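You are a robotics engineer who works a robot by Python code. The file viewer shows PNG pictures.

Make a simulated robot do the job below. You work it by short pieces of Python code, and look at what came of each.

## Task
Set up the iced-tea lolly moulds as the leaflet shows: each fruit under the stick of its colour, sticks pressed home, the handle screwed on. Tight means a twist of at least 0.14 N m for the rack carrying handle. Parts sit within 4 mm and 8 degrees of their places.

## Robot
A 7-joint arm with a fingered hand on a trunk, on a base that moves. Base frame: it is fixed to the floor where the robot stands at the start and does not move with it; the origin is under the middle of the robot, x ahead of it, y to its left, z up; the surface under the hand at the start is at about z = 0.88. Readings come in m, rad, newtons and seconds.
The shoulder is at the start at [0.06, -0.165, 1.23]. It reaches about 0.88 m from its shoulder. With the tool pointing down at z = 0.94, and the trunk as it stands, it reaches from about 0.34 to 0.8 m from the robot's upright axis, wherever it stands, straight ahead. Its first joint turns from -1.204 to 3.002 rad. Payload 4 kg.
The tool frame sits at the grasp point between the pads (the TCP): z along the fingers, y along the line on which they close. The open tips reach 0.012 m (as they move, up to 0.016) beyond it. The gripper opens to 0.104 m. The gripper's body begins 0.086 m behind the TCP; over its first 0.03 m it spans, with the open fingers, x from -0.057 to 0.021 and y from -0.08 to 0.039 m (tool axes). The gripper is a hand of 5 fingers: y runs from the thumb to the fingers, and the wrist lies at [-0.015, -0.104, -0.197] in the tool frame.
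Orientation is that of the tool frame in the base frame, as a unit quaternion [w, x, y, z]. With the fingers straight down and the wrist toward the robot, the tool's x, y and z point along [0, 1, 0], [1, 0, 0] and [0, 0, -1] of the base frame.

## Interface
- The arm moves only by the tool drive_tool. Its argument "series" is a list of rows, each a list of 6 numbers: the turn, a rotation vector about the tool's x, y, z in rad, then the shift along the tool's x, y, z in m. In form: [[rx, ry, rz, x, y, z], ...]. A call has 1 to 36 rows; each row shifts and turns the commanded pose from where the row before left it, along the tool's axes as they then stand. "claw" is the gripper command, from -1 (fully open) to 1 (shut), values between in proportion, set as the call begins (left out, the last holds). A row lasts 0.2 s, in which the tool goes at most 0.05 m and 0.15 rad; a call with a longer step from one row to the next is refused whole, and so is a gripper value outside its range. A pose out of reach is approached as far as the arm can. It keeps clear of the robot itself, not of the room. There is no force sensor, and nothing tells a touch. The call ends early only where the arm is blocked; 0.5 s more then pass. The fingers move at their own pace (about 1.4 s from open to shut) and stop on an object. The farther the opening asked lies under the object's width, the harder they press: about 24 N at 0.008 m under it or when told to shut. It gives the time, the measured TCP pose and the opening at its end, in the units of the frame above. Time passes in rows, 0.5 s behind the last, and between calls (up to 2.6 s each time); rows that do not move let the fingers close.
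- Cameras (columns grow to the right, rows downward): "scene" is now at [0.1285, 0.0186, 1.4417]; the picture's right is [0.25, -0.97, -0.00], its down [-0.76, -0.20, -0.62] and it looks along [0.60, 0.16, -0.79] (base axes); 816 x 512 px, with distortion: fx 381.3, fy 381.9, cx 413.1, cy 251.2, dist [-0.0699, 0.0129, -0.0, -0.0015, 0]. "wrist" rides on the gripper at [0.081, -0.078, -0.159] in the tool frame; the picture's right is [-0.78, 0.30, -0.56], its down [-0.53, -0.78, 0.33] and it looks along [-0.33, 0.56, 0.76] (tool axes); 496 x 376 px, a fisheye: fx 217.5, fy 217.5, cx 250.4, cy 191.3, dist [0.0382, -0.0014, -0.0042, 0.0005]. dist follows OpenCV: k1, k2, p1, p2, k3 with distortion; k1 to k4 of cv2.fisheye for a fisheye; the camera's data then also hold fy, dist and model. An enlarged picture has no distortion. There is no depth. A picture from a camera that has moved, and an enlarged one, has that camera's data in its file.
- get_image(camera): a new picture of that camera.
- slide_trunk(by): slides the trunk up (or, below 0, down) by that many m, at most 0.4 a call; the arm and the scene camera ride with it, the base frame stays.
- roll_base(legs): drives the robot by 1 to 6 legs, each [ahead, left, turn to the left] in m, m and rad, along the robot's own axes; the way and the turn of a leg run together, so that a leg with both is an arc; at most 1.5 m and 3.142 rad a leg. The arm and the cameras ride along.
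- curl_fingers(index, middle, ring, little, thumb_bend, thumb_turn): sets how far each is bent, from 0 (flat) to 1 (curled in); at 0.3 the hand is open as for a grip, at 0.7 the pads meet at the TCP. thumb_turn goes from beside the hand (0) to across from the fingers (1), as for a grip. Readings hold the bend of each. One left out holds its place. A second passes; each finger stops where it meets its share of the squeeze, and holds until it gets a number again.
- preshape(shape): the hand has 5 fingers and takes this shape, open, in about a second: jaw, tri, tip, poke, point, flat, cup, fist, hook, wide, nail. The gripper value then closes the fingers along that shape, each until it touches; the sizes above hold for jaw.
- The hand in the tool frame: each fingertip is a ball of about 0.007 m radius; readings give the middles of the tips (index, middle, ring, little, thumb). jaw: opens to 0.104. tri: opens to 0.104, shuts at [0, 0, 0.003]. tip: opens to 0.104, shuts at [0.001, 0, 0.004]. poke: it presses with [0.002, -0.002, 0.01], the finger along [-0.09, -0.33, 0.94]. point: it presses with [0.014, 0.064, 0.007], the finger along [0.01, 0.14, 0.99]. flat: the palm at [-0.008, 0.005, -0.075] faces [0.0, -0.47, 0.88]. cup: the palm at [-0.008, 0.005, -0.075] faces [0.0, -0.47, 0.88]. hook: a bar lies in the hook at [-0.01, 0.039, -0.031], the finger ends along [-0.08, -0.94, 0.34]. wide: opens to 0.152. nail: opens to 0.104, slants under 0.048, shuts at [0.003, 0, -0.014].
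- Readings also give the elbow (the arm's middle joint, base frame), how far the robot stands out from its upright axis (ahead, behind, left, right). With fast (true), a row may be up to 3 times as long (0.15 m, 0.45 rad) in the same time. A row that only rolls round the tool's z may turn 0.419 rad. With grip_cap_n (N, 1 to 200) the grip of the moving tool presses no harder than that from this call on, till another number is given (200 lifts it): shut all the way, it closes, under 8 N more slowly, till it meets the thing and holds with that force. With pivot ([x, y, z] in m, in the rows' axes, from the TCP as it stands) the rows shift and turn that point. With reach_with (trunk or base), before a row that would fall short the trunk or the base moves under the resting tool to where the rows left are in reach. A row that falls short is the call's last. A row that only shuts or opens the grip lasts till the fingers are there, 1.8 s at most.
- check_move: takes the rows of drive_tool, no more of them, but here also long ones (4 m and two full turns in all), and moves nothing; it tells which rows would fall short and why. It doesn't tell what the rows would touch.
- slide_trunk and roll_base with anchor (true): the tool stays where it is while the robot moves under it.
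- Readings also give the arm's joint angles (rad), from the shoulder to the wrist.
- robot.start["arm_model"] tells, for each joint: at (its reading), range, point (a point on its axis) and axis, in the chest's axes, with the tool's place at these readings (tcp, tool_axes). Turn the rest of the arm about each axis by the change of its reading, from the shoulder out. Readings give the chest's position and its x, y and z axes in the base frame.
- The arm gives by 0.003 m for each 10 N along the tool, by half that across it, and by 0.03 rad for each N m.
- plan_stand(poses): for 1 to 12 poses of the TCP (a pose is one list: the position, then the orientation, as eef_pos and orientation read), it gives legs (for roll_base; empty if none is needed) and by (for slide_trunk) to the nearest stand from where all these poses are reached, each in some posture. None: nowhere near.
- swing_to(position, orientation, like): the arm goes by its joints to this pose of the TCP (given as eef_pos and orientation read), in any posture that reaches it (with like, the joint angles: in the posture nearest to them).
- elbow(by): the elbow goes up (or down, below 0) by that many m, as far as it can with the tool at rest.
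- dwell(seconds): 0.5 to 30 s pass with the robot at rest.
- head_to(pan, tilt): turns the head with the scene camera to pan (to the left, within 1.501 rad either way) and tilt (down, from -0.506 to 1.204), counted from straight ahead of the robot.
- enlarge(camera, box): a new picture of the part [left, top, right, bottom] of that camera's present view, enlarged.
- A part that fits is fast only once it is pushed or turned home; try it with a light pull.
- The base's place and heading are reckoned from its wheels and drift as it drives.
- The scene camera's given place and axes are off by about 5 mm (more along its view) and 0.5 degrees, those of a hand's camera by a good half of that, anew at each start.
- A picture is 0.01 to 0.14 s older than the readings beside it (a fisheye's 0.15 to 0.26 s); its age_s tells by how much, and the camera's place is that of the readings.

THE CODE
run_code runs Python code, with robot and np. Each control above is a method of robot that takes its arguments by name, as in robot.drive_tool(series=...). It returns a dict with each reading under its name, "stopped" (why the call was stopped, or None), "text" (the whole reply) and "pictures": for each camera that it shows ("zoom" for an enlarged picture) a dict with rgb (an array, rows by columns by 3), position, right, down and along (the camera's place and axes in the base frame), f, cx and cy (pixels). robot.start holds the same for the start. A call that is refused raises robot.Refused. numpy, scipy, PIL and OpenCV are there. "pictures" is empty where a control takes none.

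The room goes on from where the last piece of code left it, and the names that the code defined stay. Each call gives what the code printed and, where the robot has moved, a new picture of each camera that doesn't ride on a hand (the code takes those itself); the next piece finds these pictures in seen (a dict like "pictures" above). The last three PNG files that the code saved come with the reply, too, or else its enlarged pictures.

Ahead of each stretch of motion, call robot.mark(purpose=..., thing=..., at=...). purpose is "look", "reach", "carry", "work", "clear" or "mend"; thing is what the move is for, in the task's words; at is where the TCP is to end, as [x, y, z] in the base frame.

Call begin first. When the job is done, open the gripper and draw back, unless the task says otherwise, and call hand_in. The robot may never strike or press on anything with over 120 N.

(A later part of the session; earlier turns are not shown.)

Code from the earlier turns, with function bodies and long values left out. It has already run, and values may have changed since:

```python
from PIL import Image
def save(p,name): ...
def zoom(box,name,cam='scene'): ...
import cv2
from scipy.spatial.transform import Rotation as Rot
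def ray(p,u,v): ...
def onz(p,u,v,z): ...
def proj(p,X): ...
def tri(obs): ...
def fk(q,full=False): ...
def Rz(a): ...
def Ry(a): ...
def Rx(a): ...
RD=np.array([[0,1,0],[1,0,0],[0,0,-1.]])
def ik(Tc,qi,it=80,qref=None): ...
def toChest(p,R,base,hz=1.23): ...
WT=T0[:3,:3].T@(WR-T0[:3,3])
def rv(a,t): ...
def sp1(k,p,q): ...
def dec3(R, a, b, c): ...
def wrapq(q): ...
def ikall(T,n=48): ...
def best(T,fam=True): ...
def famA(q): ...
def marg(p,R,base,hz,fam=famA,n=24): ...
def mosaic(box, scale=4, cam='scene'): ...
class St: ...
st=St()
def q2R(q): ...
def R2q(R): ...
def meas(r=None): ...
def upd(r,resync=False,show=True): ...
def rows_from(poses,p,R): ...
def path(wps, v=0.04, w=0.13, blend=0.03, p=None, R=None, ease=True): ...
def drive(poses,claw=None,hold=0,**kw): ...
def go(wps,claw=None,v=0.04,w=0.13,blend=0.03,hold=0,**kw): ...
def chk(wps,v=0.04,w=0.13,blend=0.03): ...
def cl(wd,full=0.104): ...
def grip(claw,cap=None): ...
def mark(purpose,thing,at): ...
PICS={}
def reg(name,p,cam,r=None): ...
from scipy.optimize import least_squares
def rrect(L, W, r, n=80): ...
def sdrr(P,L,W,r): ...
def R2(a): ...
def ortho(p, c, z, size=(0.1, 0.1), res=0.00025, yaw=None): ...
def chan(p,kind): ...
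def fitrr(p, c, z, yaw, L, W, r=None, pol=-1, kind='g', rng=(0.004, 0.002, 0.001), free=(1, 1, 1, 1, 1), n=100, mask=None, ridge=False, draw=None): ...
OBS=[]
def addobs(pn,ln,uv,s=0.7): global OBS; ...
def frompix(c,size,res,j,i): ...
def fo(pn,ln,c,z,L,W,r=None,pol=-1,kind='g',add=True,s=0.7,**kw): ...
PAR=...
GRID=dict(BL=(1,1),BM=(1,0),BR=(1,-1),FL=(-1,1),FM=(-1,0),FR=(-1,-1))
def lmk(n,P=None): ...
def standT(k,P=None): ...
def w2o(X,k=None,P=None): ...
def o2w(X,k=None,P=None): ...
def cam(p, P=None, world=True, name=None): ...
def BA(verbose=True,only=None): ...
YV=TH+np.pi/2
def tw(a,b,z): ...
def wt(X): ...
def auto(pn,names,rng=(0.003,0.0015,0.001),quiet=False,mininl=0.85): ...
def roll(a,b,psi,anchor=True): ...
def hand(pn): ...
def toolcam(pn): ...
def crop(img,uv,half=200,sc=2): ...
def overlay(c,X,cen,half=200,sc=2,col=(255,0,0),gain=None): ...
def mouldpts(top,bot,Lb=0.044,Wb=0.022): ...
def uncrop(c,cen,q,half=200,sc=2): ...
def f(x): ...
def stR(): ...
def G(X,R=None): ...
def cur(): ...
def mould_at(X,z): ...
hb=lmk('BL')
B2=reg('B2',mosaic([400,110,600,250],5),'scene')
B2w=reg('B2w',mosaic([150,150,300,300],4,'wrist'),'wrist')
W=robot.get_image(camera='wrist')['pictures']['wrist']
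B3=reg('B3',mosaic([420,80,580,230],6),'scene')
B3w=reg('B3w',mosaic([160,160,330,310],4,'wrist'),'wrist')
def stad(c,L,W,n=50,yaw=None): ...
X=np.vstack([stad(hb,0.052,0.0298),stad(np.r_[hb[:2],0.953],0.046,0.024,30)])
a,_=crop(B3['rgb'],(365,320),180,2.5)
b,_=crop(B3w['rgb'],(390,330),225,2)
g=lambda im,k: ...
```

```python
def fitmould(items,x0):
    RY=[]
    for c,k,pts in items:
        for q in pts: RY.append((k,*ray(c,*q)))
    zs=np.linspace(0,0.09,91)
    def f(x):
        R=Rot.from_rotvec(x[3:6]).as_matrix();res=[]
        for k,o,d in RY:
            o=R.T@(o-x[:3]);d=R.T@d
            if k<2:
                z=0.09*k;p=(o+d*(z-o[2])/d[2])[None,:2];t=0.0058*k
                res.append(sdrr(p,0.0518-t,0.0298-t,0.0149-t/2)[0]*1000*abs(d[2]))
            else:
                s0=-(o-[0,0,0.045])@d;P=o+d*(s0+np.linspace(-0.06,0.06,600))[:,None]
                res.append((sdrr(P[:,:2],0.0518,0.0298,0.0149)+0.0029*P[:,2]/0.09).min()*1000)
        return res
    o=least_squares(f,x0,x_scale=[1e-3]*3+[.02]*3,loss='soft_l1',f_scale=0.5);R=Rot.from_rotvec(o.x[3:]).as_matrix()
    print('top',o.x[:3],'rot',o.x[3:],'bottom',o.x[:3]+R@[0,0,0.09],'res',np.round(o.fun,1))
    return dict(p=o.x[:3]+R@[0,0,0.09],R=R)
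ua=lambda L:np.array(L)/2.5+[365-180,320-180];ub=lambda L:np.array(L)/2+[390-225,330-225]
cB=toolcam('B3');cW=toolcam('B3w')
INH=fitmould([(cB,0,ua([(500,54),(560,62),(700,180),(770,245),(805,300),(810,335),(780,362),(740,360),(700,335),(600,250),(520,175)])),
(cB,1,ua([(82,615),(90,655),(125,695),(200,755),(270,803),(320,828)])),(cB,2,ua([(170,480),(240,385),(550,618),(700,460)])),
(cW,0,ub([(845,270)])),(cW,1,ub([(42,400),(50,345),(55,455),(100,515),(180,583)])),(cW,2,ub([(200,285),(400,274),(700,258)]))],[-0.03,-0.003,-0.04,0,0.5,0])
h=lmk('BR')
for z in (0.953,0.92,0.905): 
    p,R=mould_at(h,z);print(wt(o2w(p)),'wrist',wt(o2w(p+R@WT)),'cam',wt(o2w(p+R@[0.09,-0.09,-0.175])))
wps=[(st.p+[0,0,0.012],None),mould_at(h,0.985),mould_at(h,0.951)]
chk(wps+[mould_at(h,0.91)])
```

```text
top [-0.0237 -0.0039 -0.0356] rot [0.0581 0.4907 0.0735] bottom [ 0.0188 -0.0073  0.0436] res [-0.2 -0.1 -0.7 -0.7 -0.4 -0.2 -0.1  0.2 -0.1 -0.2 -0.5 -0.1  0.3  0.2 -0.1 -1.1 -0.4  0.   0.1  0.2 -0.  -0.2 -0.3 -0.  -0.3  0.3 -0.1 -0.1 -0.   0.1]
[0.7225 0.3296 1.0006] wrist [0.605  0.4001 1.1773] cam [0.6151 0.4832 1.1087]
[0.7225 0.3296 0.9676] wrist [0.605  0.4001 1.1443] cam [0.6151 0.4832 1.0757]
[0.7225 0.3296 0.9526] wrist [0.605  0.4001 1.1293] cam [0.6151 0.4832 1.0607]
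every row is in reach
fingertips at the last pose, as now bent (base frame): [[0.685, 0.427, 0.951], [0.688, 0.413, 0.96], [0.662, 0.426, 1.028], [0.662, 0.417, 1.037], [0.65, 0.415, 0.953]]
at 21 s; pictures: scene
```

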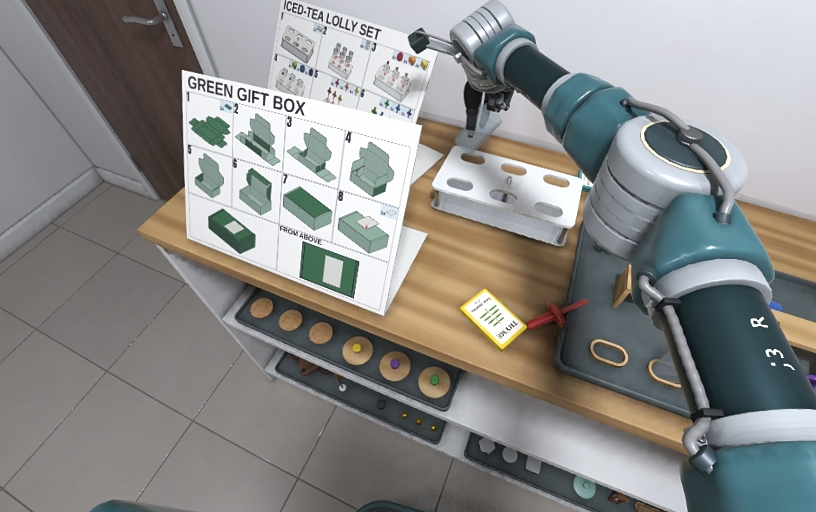

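```python
mark('mend','mould 1',mould_at(h,0.916)[0])
go(wps,v=0.035,blend=0.012)
def snapS(name,X,half=45,scale=6):
    c=robot.get_image(camera='scene')['pictures']['scene'];u,v=proj(c,w2o(X))[0]
    l,t_=int(np.clip(u-half*1.6,0,816-half*3.2)),int(np.clip(v-half,0,512-2*half))
    if half<=45: p=robot.enlarge(camera='scene',box=[l,t_,int(l+half*3.2),int(t_+2*half)])['pictures']['zoom']
    else: p=mosaic([l,t_,int(l+half*3.2),int(t_+2*half)],scale)
    return reg(name,p,'scene')
def snapW(name,box=(160,175,300,300),scale=4): return reg(name,mosaic(list(box),scale,'wrist'),'wrist')
C1=snapS('C1',h+[0,0,0.03]);C1w=snapW('C1w',(170,170,330,310))
print(auto('C1',['FR','BM','FM'],quiet=True),auto('C1w',['FR','BM','FM'],quiet=True))
BA(False,only=['n_C1','n_C1w'])
X=np.vstack([stad(h,0.052,0.0298),stad(np.r_[h[:2],0.951],0.046,0.024,30)])
Image.fromarray(np.hstack([overlay(cam(n),X,h,half=110,sc=4,gain=1.8) for n in('C1w','C1')])).save('c.png')
save(C1,'a.png');save(C1w,'b.png')
```

```text
t 23.7 pos [0.6732 0.4177 0.9994] err mm [2.4 0.1 0.8] rot [-0.001  0.     0.001] w 0.0207 q [1.58, 0.22, -1.791, 1.0, -2.29, 1.302, -2.276]  
['FR', 'BM', 'FM'] []
at 24 s; pictures: scene, c.png, a.png, b.png
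```

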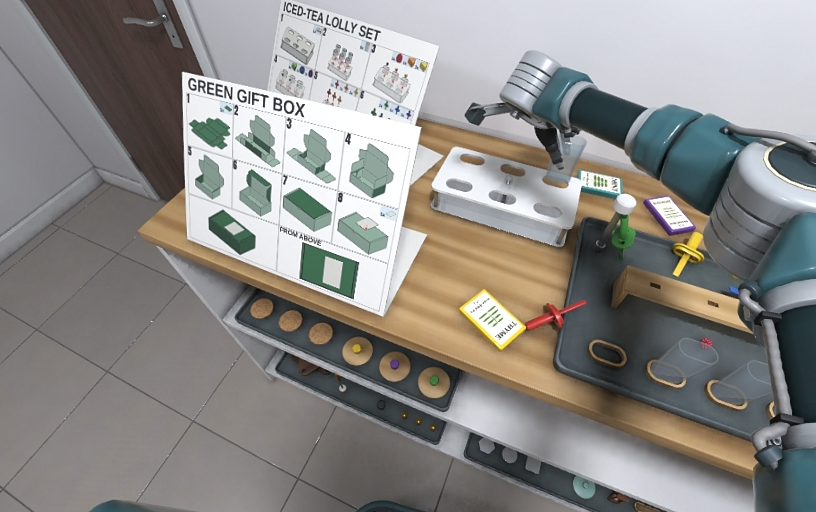

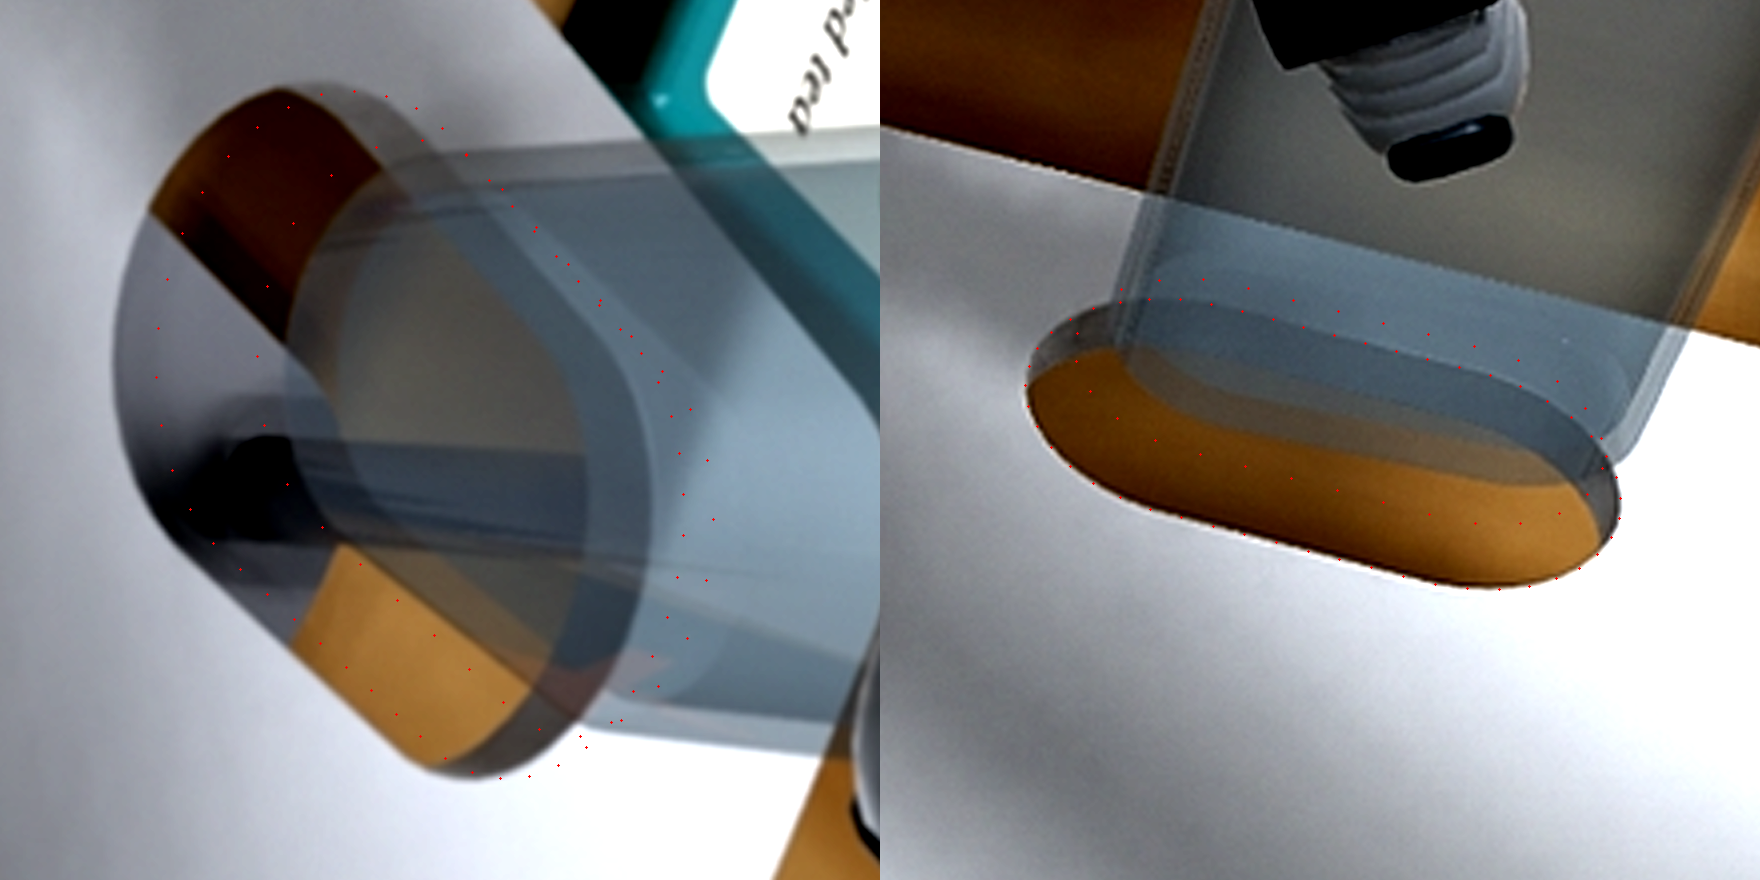

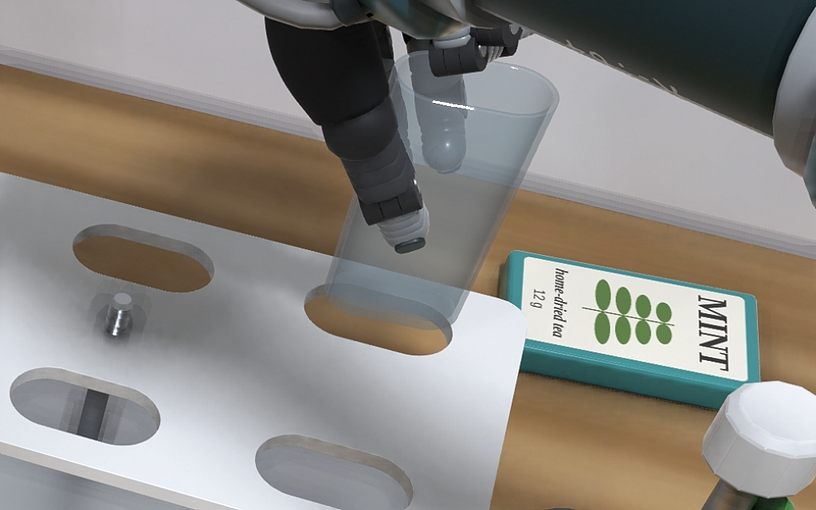

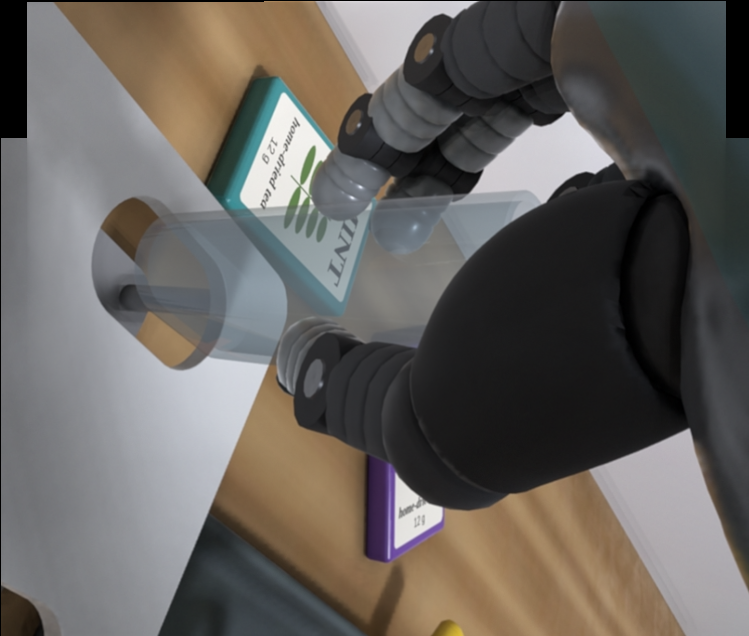

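```python
r=robot.get_image(camera='wrist');print(r.keys(),r['text'],r['pictures']['wrist']['age_s'],r['pictures']['wrist']['position'],C1w['position'])
C2=snapS('C2',h+[0,0,0.03]);C2w=snapW('C2w',(170,170,330,310))
print(auto('C2',['FR','BM','FM'],quiet=True))
BA(False,only=['n_C2'])
Image.fromarray(np.hstack([overlay(cam(n),X,h,half=110,sc=4,gain=1.8) for n in('C2w','C2')])).save('c.png')
```

```text
dict_keys(['stopped', 'text', 'taken', 'pictures']) taken 0.164 [0.5598 0.5444 1.0978] [0.5598 0.5444 1.0978]
['FR', 'BM', 'FM']
at 24 s; pictures: c.png
```

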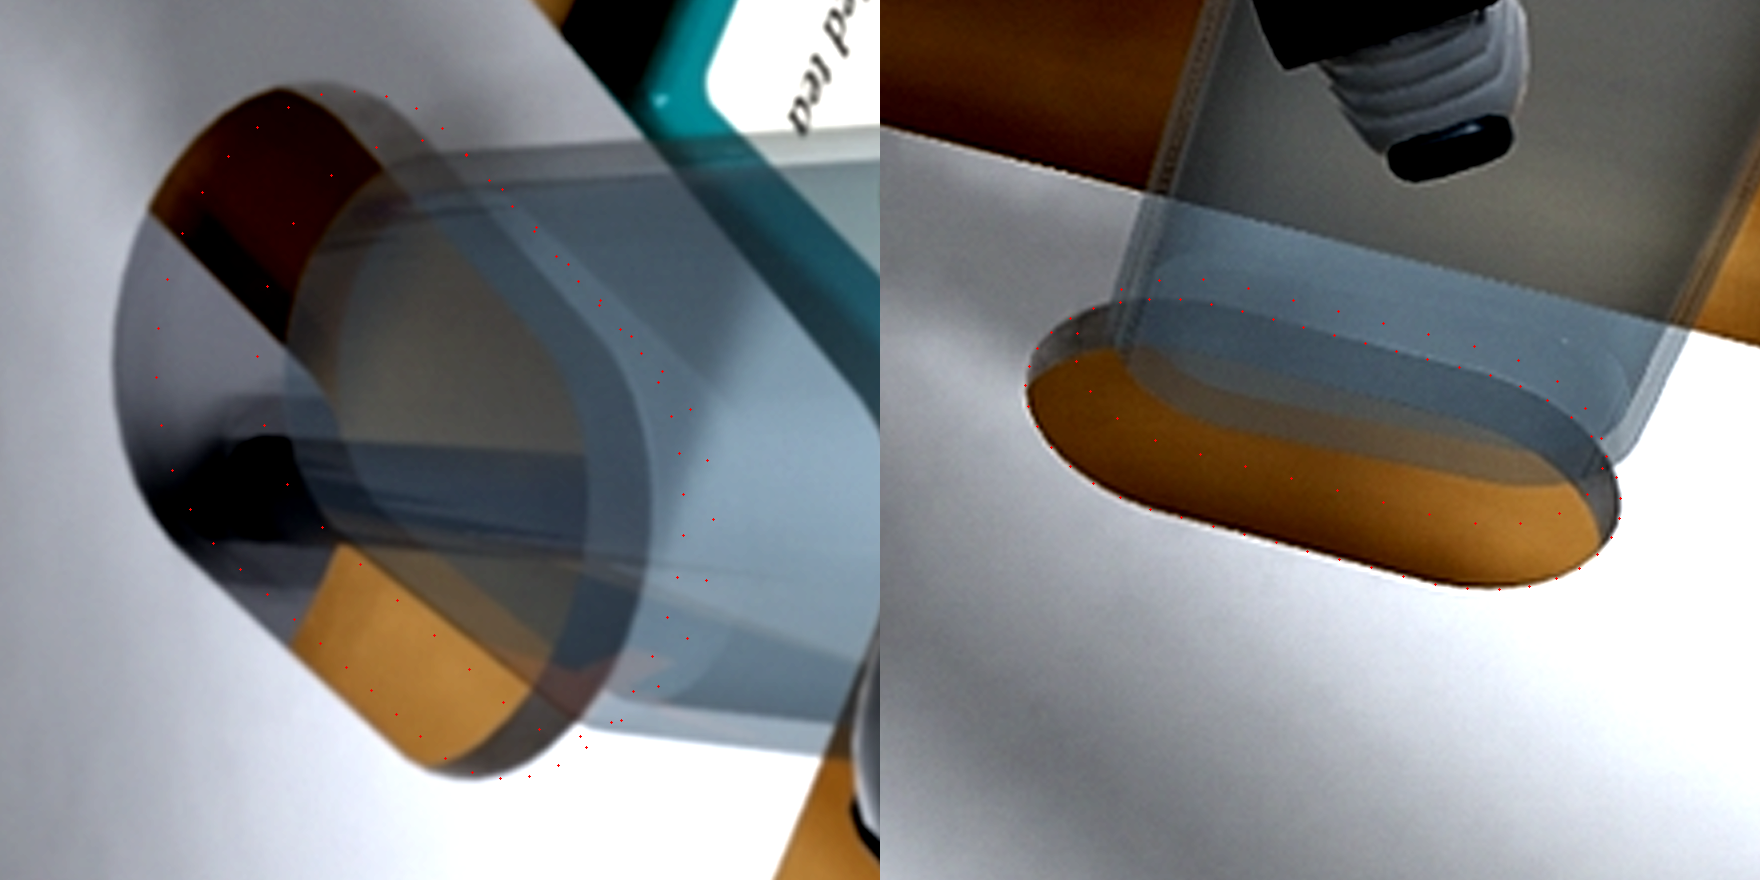

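```python
def holeobs(pn,ln,guess=(0,0),mask=None,rng=(0.002,0.001,0.0007)):
    c=cam(pn);X=lmk(ln);f=fitrr(c,X[:2]+guess,X[2],PAR['rack'][3]+np.pi/2,0.052,0.0298,None,1,rng=rng,mask=mask,free=(1,1,0,1,1))
    print(pn,ln,((f['x'][:2]-X[:2])*1000).round(1),f['x'][2:],f['inl']);return f
g0=onz(cam('C2w'),*uncrop(cam('C2w'),h,(383,430),110,4),h[2])[:2]-h[:2];print(g0)
f=holeobs('C2w','BR',g0);addobs('C2w','BR',f['uv'])
f=holeobs('B1w','BL',(0,-0.001));addobs('B1w','BL',f['uv'])
f=holeobs('B3w','BL',(0,-0.001))
if f['inl']>0.7: addobs('B3w','BL',f['uv'])
OBS=[o for o in OBS if o[0]!='C1']
C2b=snapW('C2b',(150,290,260,376),4);print(auto('C2b',['FR','FM']));save(C2b,'b.png')
BA()
for n in ('B1w','B3w','C2w','A1w','MW1','MW0','G1c'): print(n,PAR['n_'+n]*1000)
```

```text
[-0.0031  0.0045]
C2w BR [-2.   2.7] [1.7128 0.0518 0.0299] 0.97
B1w BL [ 0.6 -1.2] [1.7128 0.052  0.03  ] 0.96
B3w BL [-0.8 -1.1] [1.7128 0.0535 0.028 ] 0.68
Traceback (most recent call last):
  File "code34", line 11, in <module>
    C2b=snapW('C2b',(150,290,260,376),4);print(auto('C2b',['FR','FM']));save(C2b,'b.png')
  File "code32", line 10, in snapW
    def snapW(name,box=(160,175,300,300),scale=4): return reg(name,mosaic(list(box),scale,'wrist'),'wrist')
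                                                                   ~~~~~~^^^^^^^^^^^^^^^^^^^^^^^^^
  File "code12", line 14, in mosaic
    tiles.append(robot.enlarge(camera=cam,box=[int(x0),int(y0),int(x0+tw),int(y0+th)])['pictures']['zoom'])
                 ~~~~~~~~~~~~~^^^^^^^^^^^^^^^^^^^^^^^^^^^^^^^^^^^^^^^^^^^^^^^^^^^^^^^^
Refused: 386 is not a number from 0 to 376
at 24 s; pictures: none, as the robot has not moved
```

```python
C2b=snapW('C2b',(130,265,260,372),4);print(auto('C2b',['FR','FM']));save(C2b,'b.png')
BA()
for n in PICS:
    if 'n_'+n in PAR: print(n,PAR['n_'+n]*1000)
for n in PICS:
    p=PICS[n]
    if p['cam']=='wrist':
        e,R=p['eef'];print(n,(R.T@(p['position']-e)*1000).round(1),R.T@p['along'],R.T@p['right'],'cmd',((e-p['cmd'][0])*1000).round(1))
```

```text
C2b FR [-2.1  2.8] [1.7039 0.0517 0.0293] 0.87 
['FR']
ms [ 0.0007  0.0045  0.0066  0.0003  0.0022 -0.0008] +- [1.2 1.4 1.5 2.  1.4 1.5]
mw [ 0.0026 -0.0019  0.0052 -0.0014  0.0005 -0.    ] +- [0.7 0.7 1.4 2.1 2.  1.5]
rack [0.6133 0.5002 0.942  0.1399 0.085  0.084 ] +- [1.4 0.9 1.2 2.  0.2 0.2]
slots [0.5129 0.2071 0.944  0.1413 0.088 ] +- [1.2 0.8 1.4 1.9 0.2]
moulds [0.3927 0.2345 0.9761] +- [1.1 0.8 1.4]
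st1 [ 0.0008 -0.0095 -0.0111] +- [0.7 0.8 1.4]
{'A1': 0.1, 'A1w': 0.1, 'B1': 0.2, 'B1w': 0.2, 'B3': 0.2, 'B3w': 0.0, 'C2': 0.1, 'C2b': 0.1, 'C2w': 0.1, 'G1b': 0.0, 'G1c': 0.2, 'MS0': 0.2, 'MS1': 0.1, 'MS3': 0.2, 'MW0': 0.6, 'MW1': 0.1, 'tips': 2.2} cost 8.2
MS0 [-0.0402  0.0536 -0.0485 -0.0763 -0.0758 -0.2985]
MW0 [ 0.1422  0.1159 -0.1357 -0.161   0.0679  0.2899]
MW1 [ 0.0641 -0.3834  0.0101  0.4196  0.1454  0.306 ]
MS1 [-0.0162  0.0184 -0.0195 -0.0471 -0.0531 -0.0449]
G1b [ 0.0361  0.0319  0.0131 -0.0475  0.0556 -0.0041]
MS3 [-0.073   0.003   0.1067 -0.1707 -0.1195 -0.1328]
G1c [ 0.0569  0.1489 -0.0353 -0.1789  0.0241 -0.2959]
A1 [ 0.0588 -0.0209 -0.0135  0.1232  0.0793  0.0044]
A1w [-0.2825  0.333   0.0397 -0.5391 -0.3379 -0.2888]
B1 [ 0.0144  0.0165 -0.0202  0.0623  0.0538 -0.0013]
B1w [-0.6716 -0.0698 -0.11    0.0413 -0.6716  0.1853]
B3 [0.0338 0.0197 0.0595 0.1247 0.0241 0.3268]
B3w [ 0.0616  0.0385 -0.0377 -0.07    0.0879 -0.0247]
C1 [ -5.2285   6.9958   0.5357 -14.8395   6.2629 -15.6355]
C2 [ 0.0391  0.0028 -0.0037 -0.0079  0.1556  0.1224]
C2w [ 0.0974  0.2318 -0.0275 -0.2046  0.0786 -0.0676]
C2b [ 0.4589 -0.3402  0.4518  0.4105  0.4274 -0.0877]
MW0 [  81.1  -78.  -158. ] [-0.3335  0.5569  0.7607] [-0.7766  0.2951 -0.5565] cmd [ 31.  -88.7 119.6]
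MW1 [  81.9  -79.1 -158.7] [-0.3342  0.5555  0.7614] [-0.7753  0.2971 -0.5573] cmd [ 0.9  1.5 -0.2]
G1 [  81.8  -77.9 -159.1] [-0.3346  0.5578  0.7595] [-0.7736  0.2976 -0.5595] cmd [ 0.2 -0.3  0.1]
G1b [  81.3  -79.3 -157.4] [-0.3352  0.5569  0.76  ] [-0.7741  0.297  -0.559 ] cmd [1.6 1.2 2.1]
G1c [  81.3  -79.3 -157.4] [-0.3352  0.5569  0.76  ] [-0.7741  0.297  -0.559 ] cmd [1.6 1.2 2.1]
A1w [  81.8  -77.5 -159.2] [-0.3345  0.5564  0.7606] [-0.7757  0.2957 -0.5574] cmd [0. 0. 0.]
B1w [  81.6  -77.7 -157.9] [-0.3367  0.5576  0.7589] [-0.7743  0.2948 -0.5602] cmd [ 0.8 -0.2 -0.2]
B2w [  80.3  -79.4 -157.7] [-0.3328  0.5561  0.7616] [-0.7765  0.2966 -0.5559] cmd [ 7.  -6.6  7.7]
B3w [  81.2  -78.8 -158.8] [-0.3324  0.5561  0.7618] [-0.7776  0.2955 -0.555 ] cmd [-0.9  0.9 -0.2]
C1w [  82.3  -79.7 -159.6] [-0.3362  0.5543  0.7614] [-0.7765  0.2944 -0.5572] cmd [2.4 0.1 0.8]
C2w [  82.3  -79.7 -159.6] [-0.3362  0.5543  0.7614] [-0.7765  0.2944 -0.5572] cmd [2.4 0.1 0.8]
C2b [  82.3  -79.7 -159.6] [-0.3362  0.5543  0.7614] [-0.7765  0.2944 -0.5572] cmd [2.4 0.1 0.8]
at 24 s; pictures: b.png
```

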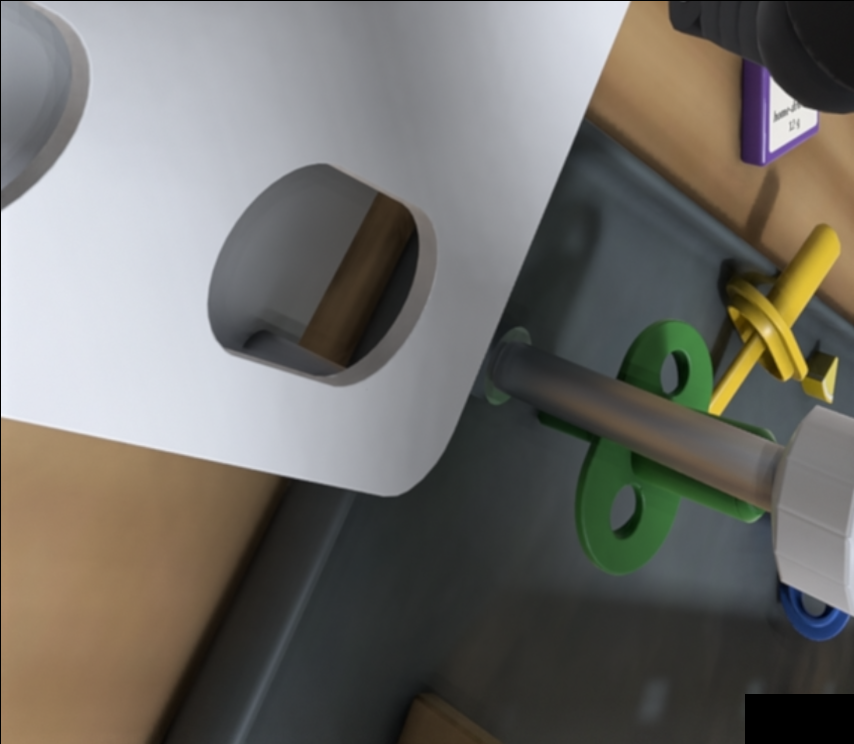

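```python
del PAR['n_C1']
NOMW=np.array([0.0815,-0.0787,-0.1585])
def gridimg(im,step=100):
    im=im.copy()
    for x in range(0,im.shape[1],step):
        for y in range(0,im.shape[0],step): cv2.drawMarker(im,(x,y),(255,255,0),cv2.MARKER_CROSS,7,1)
    return im
a,_=crop(C2['rgb'],(440,190),160,2.8125);b,_=crop(C2w['rgb'],(310,280),250,1.8)
Image.fromarray(gridimg(np.hstack([g(a,1.6),g(b,1.8)]))).save('a.png')
```

```text
at 24 s; pictures: a.png
```

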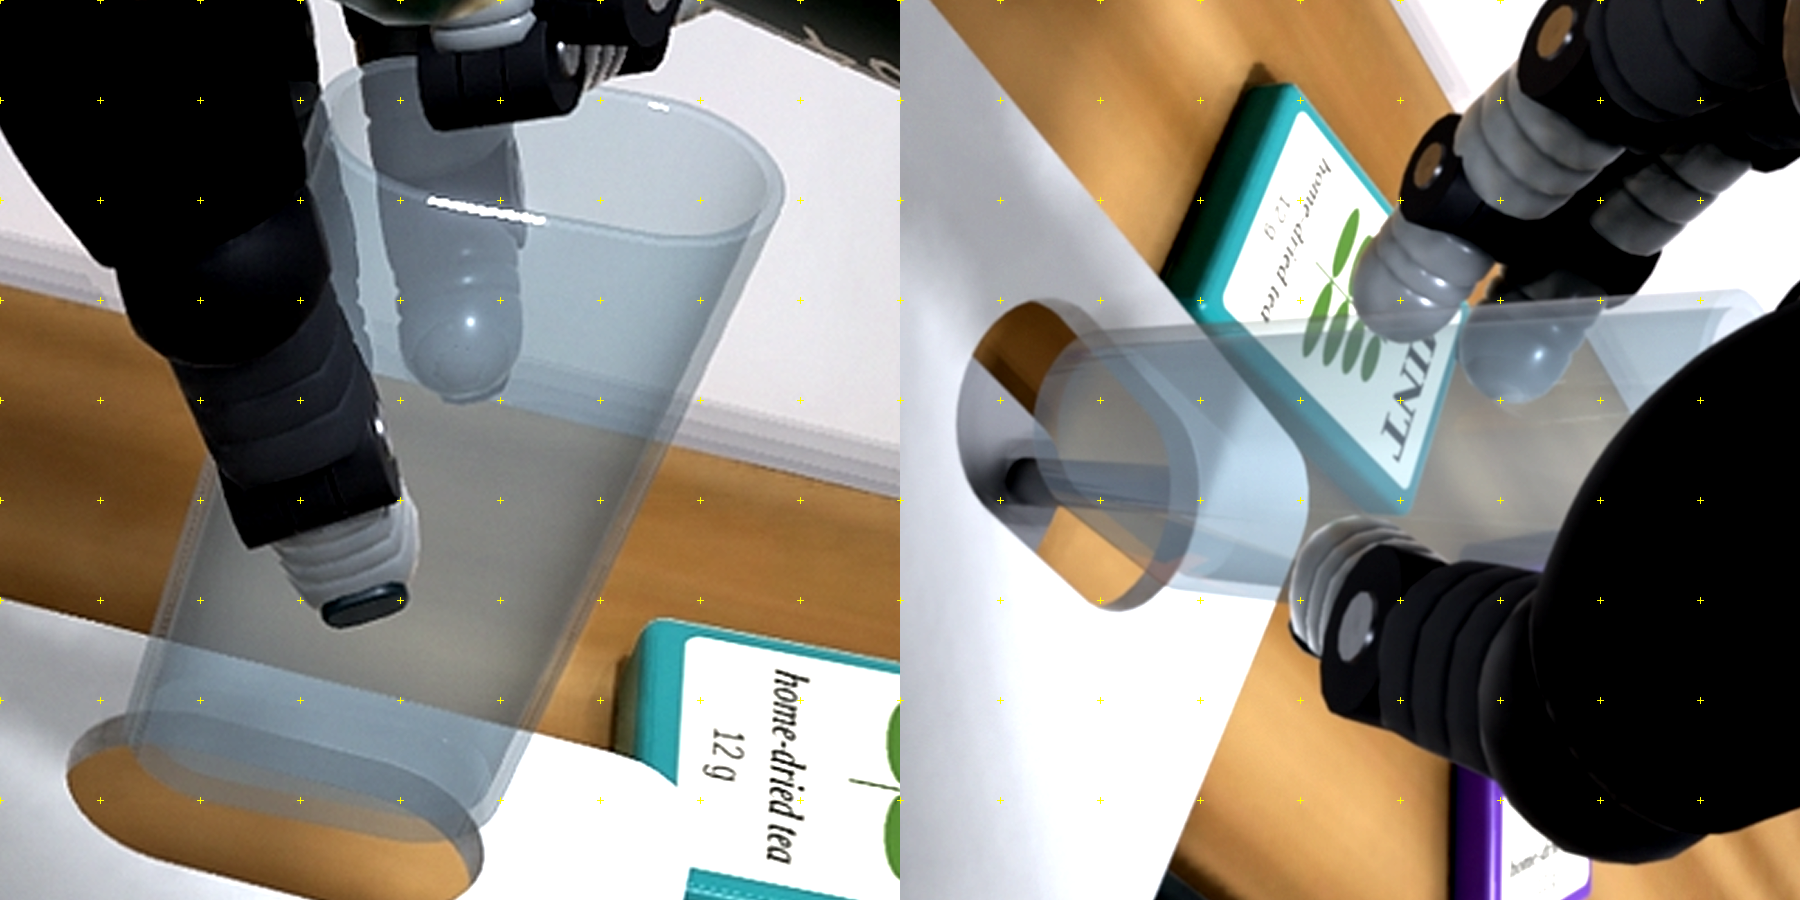

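```python
ua=lambda L:np.array(L)/2.8125+[440-160,190-160];ub=lambda L:(np.array(L)-[900,0])/1.8+[310-250,280-250]
h=lmk('BR');RM=Rz(PAR['rack'][3])@RD
def framecam(c,e,R):
    o=dict(c);o.update(position=R.T@(c['position']-e),right=R.T@c['right'],down=R.T@c['down'],along=R.T@c['along']);return o
cB=framecam(cam('C2'),h,RM);cW=framecam(cam('C2w'),h,RM)
F=fitmould([(cB,0,ua([(345,68),(322,105),(660,94),(740,127),(777,165),(786,195),(755,232),(690,247),(600,237),(400,197)])),
(cB,1,ua([(127,735),(150,775),(200,800),(300,822),(400,841),(450,838),(490,820)])),(cB,2,ua([(160,595),(205,470),(560,675),(720,350)])),
(cW,0,ub([(1760,302),(1740,290)])),(cW,1,ub([(1032,420),(1042,375),(1045,480),(1080,525),(1130,563),(1165,585)])),(cW,2,ub([(1150,329),(1300,318),(1650,296),(1250,596)]))],[0,0,-0.1,0,0,0])
```

```text
top [-0.0018  0.002  -0.0978] rot [ 0.0094 -0.0022 -0.0753] bottom [-0.002   0.0012 -0.0078] res [ 0.1 -0.3  0.  -0.1 -0.2 -0.  -0.1 -0.   0.2  0.3 -0.2 -0.  -0.   0.  -0.2 -0.4 -0.   0.5 -0.2 -0.1  0.5  0.2  0.2 -0.1  0.  -0.3  0.4  0.3  0.  -0.4  0.
  0.4 -0.1]
at 24 s; pictures: none, as the robot has not moved
```

```python
ws=[p for p in PICS.values() if p['cam']=='wrist']
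RNOM=Rot.from_matrix([p['eef'][1].T@np.stack([p['right'],p['down'],p['along']],1) for p in ws]).mean().as_matrix()
def handw(pn):
    # hand pose (world) from a wrist picture's fitted camera
    c=cam(pn,dict(PAR,mw=np.zeros(6)));Rc=np.stack([c['right'],c['down'],c['along']],1);R=Rot.from_matrix(Rc@RNOM.T).as_matrix()
    return c['position']-R@NOMW,R
e,R=handw('C2w');print(e,hand('C2w')[0],cur()[0])
INH=dict(p=R.T@(h+RM@F['p']-e),R=R.T@RM@F['R']);print(INH['p'],Rot.from_matrix(INH['R']).as_rotvec())
p1=mould_at(h,0.9465);print((p1[0]-st.p)*1000)
go([p1,mould_at(h,0.939)],v=0.004,w=0.06,blend=0.0005)
C3=snapS('C3',h+[0,0,0.03]);C3w=snapW('C3w',(170,190,290,300))
Image.fromarray(np.hstack([overlay(cam(n),stad(h,0.052,0.0298),h,half=110,sc=4,gain=1.8) for n in('C3w','C3')])).save('c.png')
```

```text
[0.6692 0.4295 1.    ] [0.671  0.4291 0.9994] [0.6687 0.429  0.9986]
[ 0.0158 -0.005   0.0484] [ 0.0486  0.4918 -0.0021]
[-0.6386  2.1678 -1.8235]
t 25.1 pos [0.6711 0.4211 0.9895] err mm [0.9 1.4 0.2] rot [-0.001 -0.    -0.001] w 0.0197 q [1.559, 0.175, -1.798, 0.935, -2.299, 1.335, -2.218]
at 25 s; pictures: scene, c.png
```

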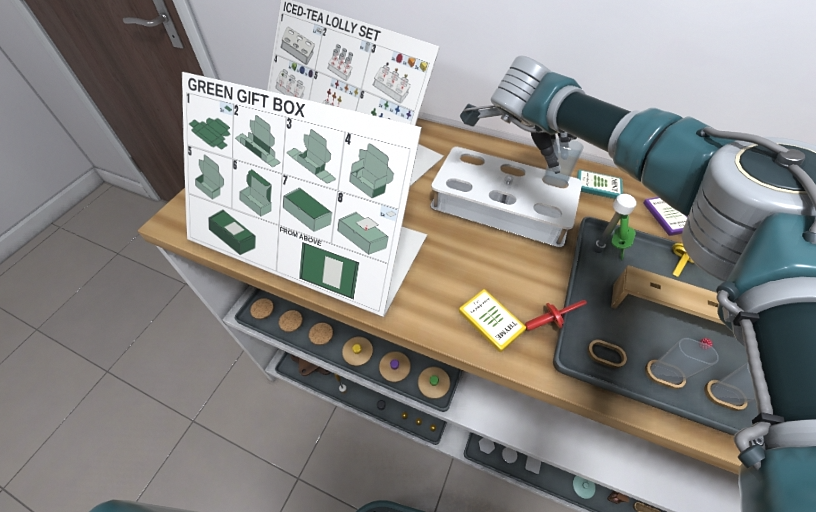

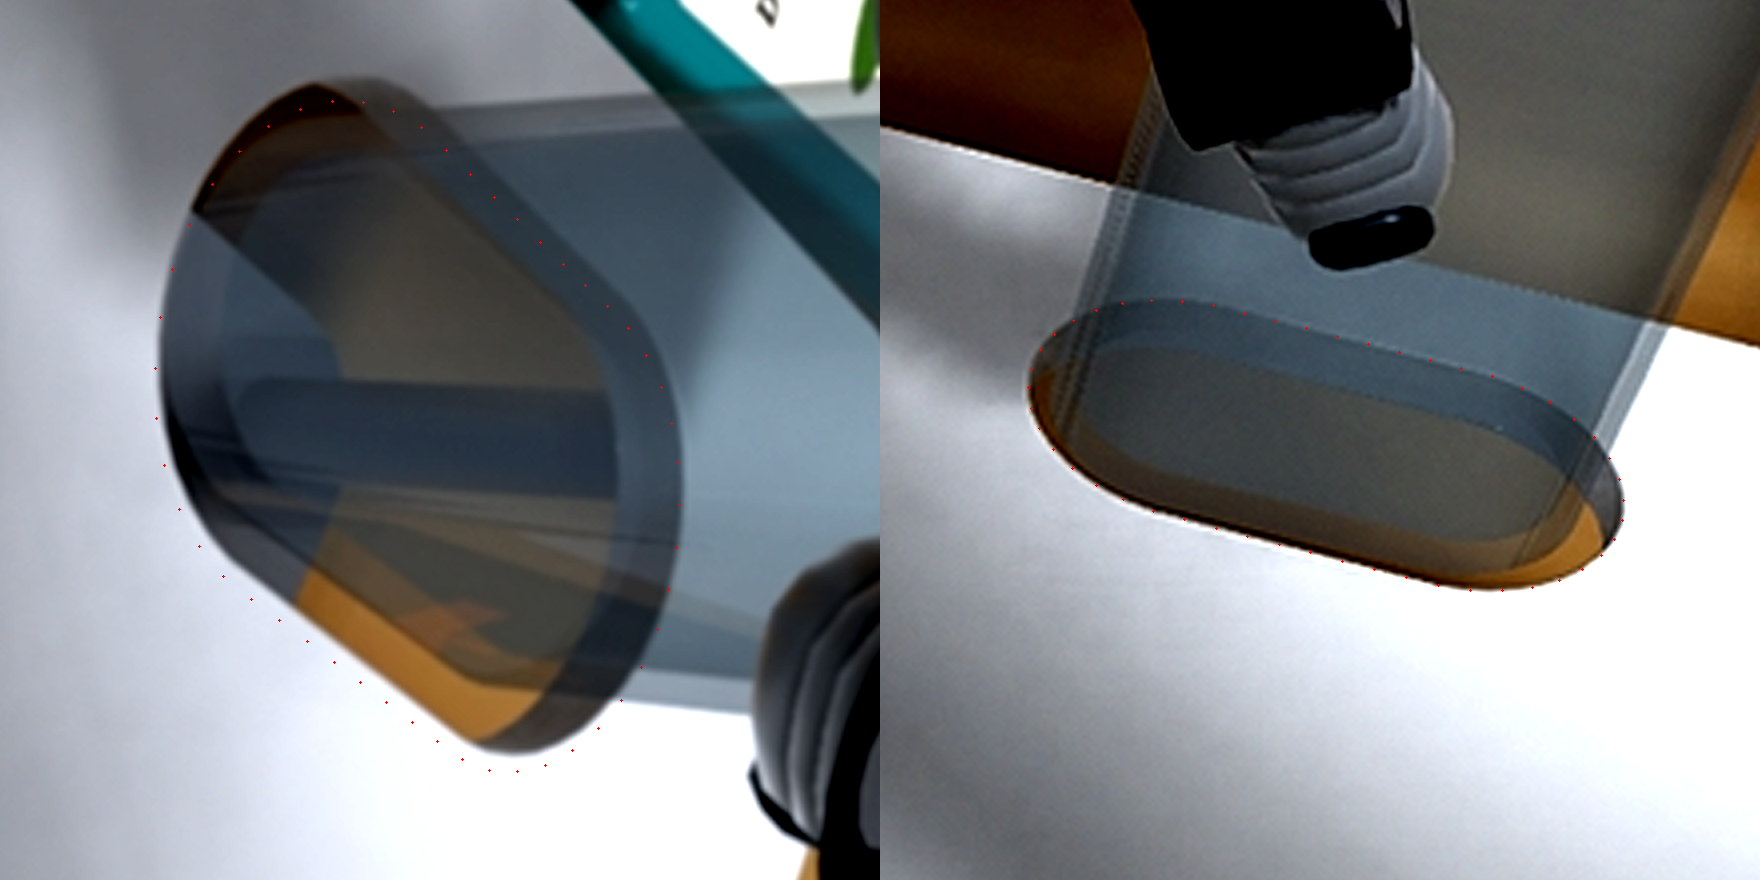

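```python
go([mould_at(h,0.910)],v=0.008)
print(st.r['fingertips'])
mark('clear','mould 1',st.p+[0,0,0.06])
grip(cl(0.055))
C4=snapS('C4',h+[0,0,0.0]);save(C4,'a.png')
C4w=snapW('C4w',(170,190,330,310));save(C4w,'b.png')
```

```text
t 26.6 pos [0.6701 0.4216 0.9603] err mm [-0.1  1.9  0. ] rot [-0.002 -0.002 -0.001] w 0.0217 q [1.517, 0.161, -1.819, 0.908, -2.32, 1.3, -2.19]  
[[0.009, 0.0149, 0.0035], [-0.0087, 0.016, 0.0042], [-0.0244, -0.0042, -0.0643], [-0.0374, -0.0054, -0.0699], [-0.0006, -0.0229, 0.0034]]
t 28.3 pos [0.6704 0.4217 0.9604] err mm [0.2 2.  0.1] rot [-0.002 -0.002 -0.001] w 0.0556 q [1.517, 0.161, -1.817, 0.906, -2.318, 1.299, -2.192]  
bend [0.49, 0.49, 0.95, 0.97, 0.48, 1.0] tips [[0.0089, 0.0338, 0.0046], [-0.0092, 0.034, 0.004], [-0.0252, -0.0075, -0.0567], [-0.0374, -0.0079, -0.0636], [-0.0002, -0.0364, 0.0037]]
at 28 s; pictures: scene, a.png, b.png
```

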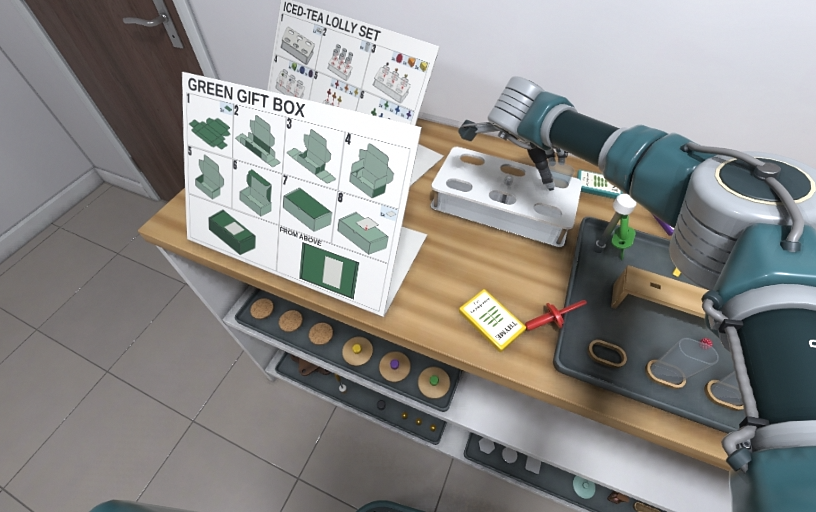

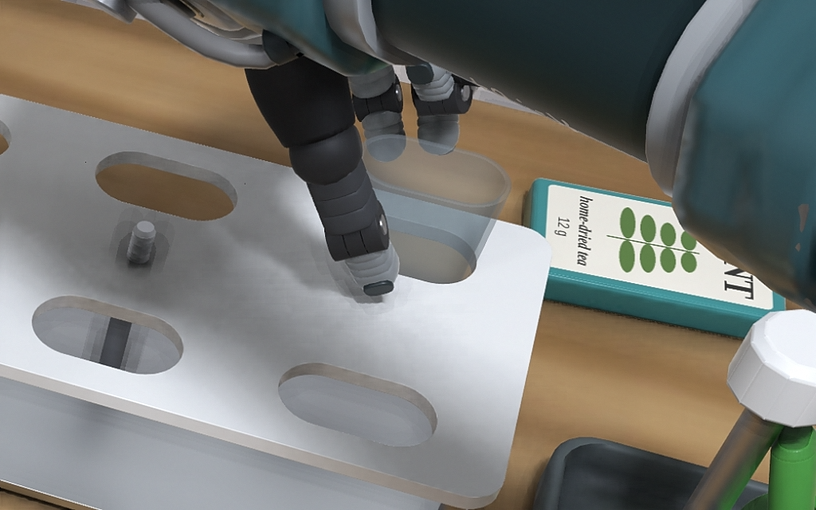

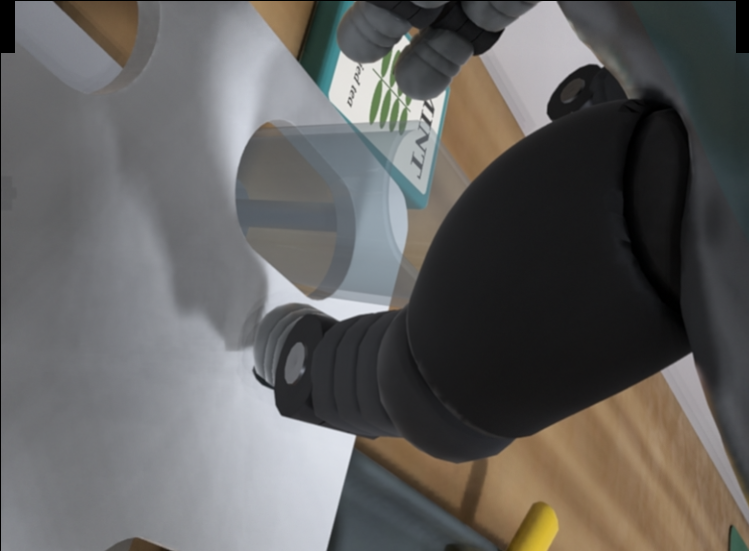

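```python
f=holeobs('C3w','BR',(0.001,0));addobs('C3w','BR',f['uv']);f=holeobs('C4w','BR',(0.0,0));addobs('C4w','BR',f['uv'])
print(auto('C4',['FR','BM','FM'],quiet=True));BA()
TH=0.141;YV=TH+np.pi/2;RT=Rz(TH)@RD
def basenow():
    x,y,hd=st.r['robot x, y, heading'];w=wt(o2w([x,y,0]));return (w[0],w[1],hd-PAR.get('st%d'%st.stand,np.zeros(3))[2]-TH)
print(basenow())
M=[wt(lmk('m%d'%k))-[0,0,0.009] for k in range(6)];H={n:wt(lmk(n))+[0,0,0.026] for n in GRID}
for tau in (-0.3,0,0.2,0.35,0.5):
    R=Rx(tau)@RD
    print(tau,'moulds',[round(min(marg(M[k]+[0,0,dz],R,basenow(),1.23) for dz in (0,0.08)),2) for k in range(1,6)],{n:round(marg(H[n],R,basenow(),1.23),2) for n in H})
def RTT(tau,yaw=0,pitch=0): return Rz(TH)@Rz(yaw)@Ry(pitch)@Rx(tau)@RD
R=RTT(0.35);m=lmk('m1')
wps=[G(cur()[0]+[0,0,0.07],cur()[1]),G(tw(0.55,0.29,1.06),RTT(0)),G(m+[0,0,0.05],R),G(m-[0,0,0.009],R)]
chk(wps)
```

```text
C3w BR [1.2 0.5] [1.7107 0.0523 0.0301] 0.97
C4w BR [0.8 0.2] [1.7107 0.0524 0.03  ] 0.96
['BM', 'FM']
ms [ 0.001   0.0048  0.0067  0.0009  0.002  -0.0015] +- [1.2 1.4 1.4 1.9 1.3 1.4]
mw [ 0.0025 -0.0017  0.0054 -0.0002  0.0008 -0.0002] +- [0.6 0.6 1.2 1.9 2.  1.5]
rack [0.6134 0.5003 0.942  0.1407 0.085  0.0841] +- [1.3 0.9 1.  1.9 0.2 0.2]
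slots [0.5132 0.2071 0.944  0.1419 0.088 ] +- [1.1 0.8 1.2 1.8 0.2]
moulds [0.3929 0.2344 0.976 ] +- [1.  0.7 1.2]
st1 [ 0.001  -0.0095 -0.011 ] +- [0.7 0.8 1.4]
{'A1': 0.1, 'A1w': 0.2, 'B1': 0.2, 'B1w': 0.3, 'B3': 0.2, 'B3w': 0.1, 'C2': 0.1, 'C2b': 0.1, 'C2w': 0.1, 'C3w': 0.2, 'C4': 0.1, 'C4w': 0.1, 'G1b': 0.0, 'G1c': 0.3, 'MS0': 0.2, 'MS1': 0.1, 'MS3': 0.2, 'MW0': 0.6, 'MW1': 0.1, 'tips': 2.4} cost 9.6
(np.float64(-0.03015355631648213), np.float64(0.3257857316951875), np.float64(0.14503631793521057))
-0.3 moulds [np.float64(0.09), np.float64(0.18), np.float64(0.34), np.float64(0.32), -1] {'BL': -1, 'BM': np.float64(0.41), 'BR': np.float64(0.64), 'FL': np.float64(0.35), 'FM': np.float64(0.6), 'FR': np.float64(0.62)}
0 moulds [np.float64(0.14), np.float64(0.28), np.float64(0.21), -1, -1] {'BL': -1, 'BM': np.float64(0.61), 'BR': np.float64(0.8), 'FL': np.float64(0.54), 'FM': np.float64(0.7), 'FR': np.float64(0.69)}
0.2 moulds [np.float64(0.19), np.float64(0.36), np.float64(0.01), -1, -1] {'BL': np.float64(0.46), 'BM': np.float64(0.71), 'BR': np.float64(0.85), 'FL': np.float64(0.64), 'FM': np.float64(0.72), 'FR': np.float64(0.73)}
0.35 moulds [np.float64(0.24), np.float64(0.27), -1, -1, -1] {'BL': np.float64(0.55), 'BM': np.float64(0.78), 'BR': np.float64(0.85), 'FL': np.float64(0.71), 'FM': np.float64(0.72), 'FR': np.float64(0.73)}
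0.5 moulds [np.float64(0.29), np.float64(0.1), -1, -1, -1] {'BL': np.float64(0.62), 'BM': np.float64(0.84), 'BR': np.float64(0.81), 'FL': np.float64(0.68), 'FM': np.float64(0.7), 'FR': np.float64(0.74)}
every row is in reach
fingertips at the last pose, as now bent (base frame): [[0.437, 0.154, 0.966], [0.44, 0.137, 0.96], [0.403, 0.096, 1.011], [0.404, 0.083, 1.014], [0.369, 0.136, 0.964]]
at 28 s; pictures: scene
```

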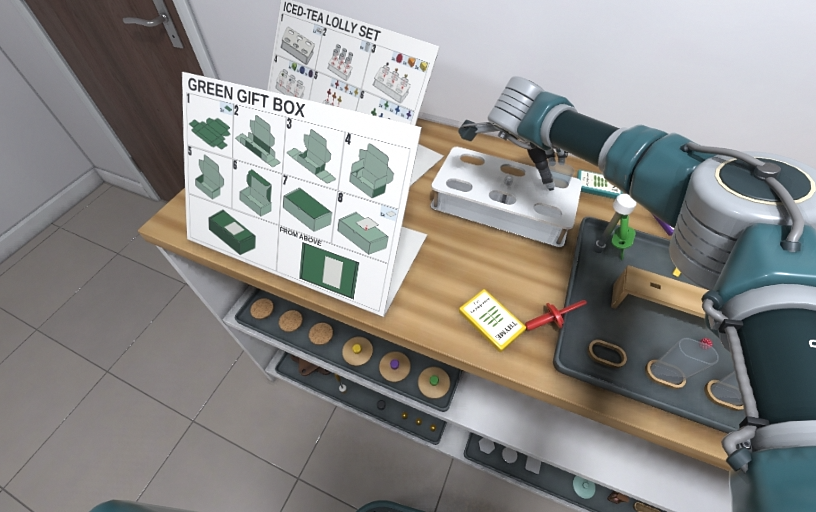

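```python
def pickmould(k,tau,via):
    m=lmk('m%d'%k);R=RTT(tau);tgt=m-[0,0,0.008]+R@[0,0.0025,0]-R@[0,0,0.0035]+[0,0,-0.0035]
    mark('reach','mould %d'%(k+1),w2o(tgt))
    go(via+[G(tgt+[0,0,0.055],R),G(tgt,R)],claw=cl(0.055),blend=0.02)
    grip(1,cap=12)
    return tgt,R
tgt,R=pickmould(1,0.35,wps[:2])
D1w=snapW('D1w',(160,175,300,300));save(D1w,'a.png')
```

```text
t 31.7 pos [0.4069 0.1375 0.967 ] err mm [-0.4 -0.5 -0.7] rot [-0.004  0.001  0.002] w 0.0556 q [1.381, 1.737, -1.689, 2.248, -2.028, 0.627, -2.18]  
t 33.4 pos [0.407  0.1374 0.9674] err mm [-0.3 -0.6 -0.3] rot [-0.004  0.001  0.002] w 0.0234 q [1.381, 1.735, -1.689, 2.248, -2.03, 0.63, -2.178]  
bend [0.62, 0.62, 0.97, 0.98, 0.61, 1.0] tips [[0.0093, 0.0184, 0.0038], [-0.0088, 0.018, 0.0038], [-0.0246, -0.0074, -0.0581], [-0.0364, -0.0085, -0.0645], [0.0001, -0.0207, 0.004]]
at 33 s; pictures: scene, a.png
```

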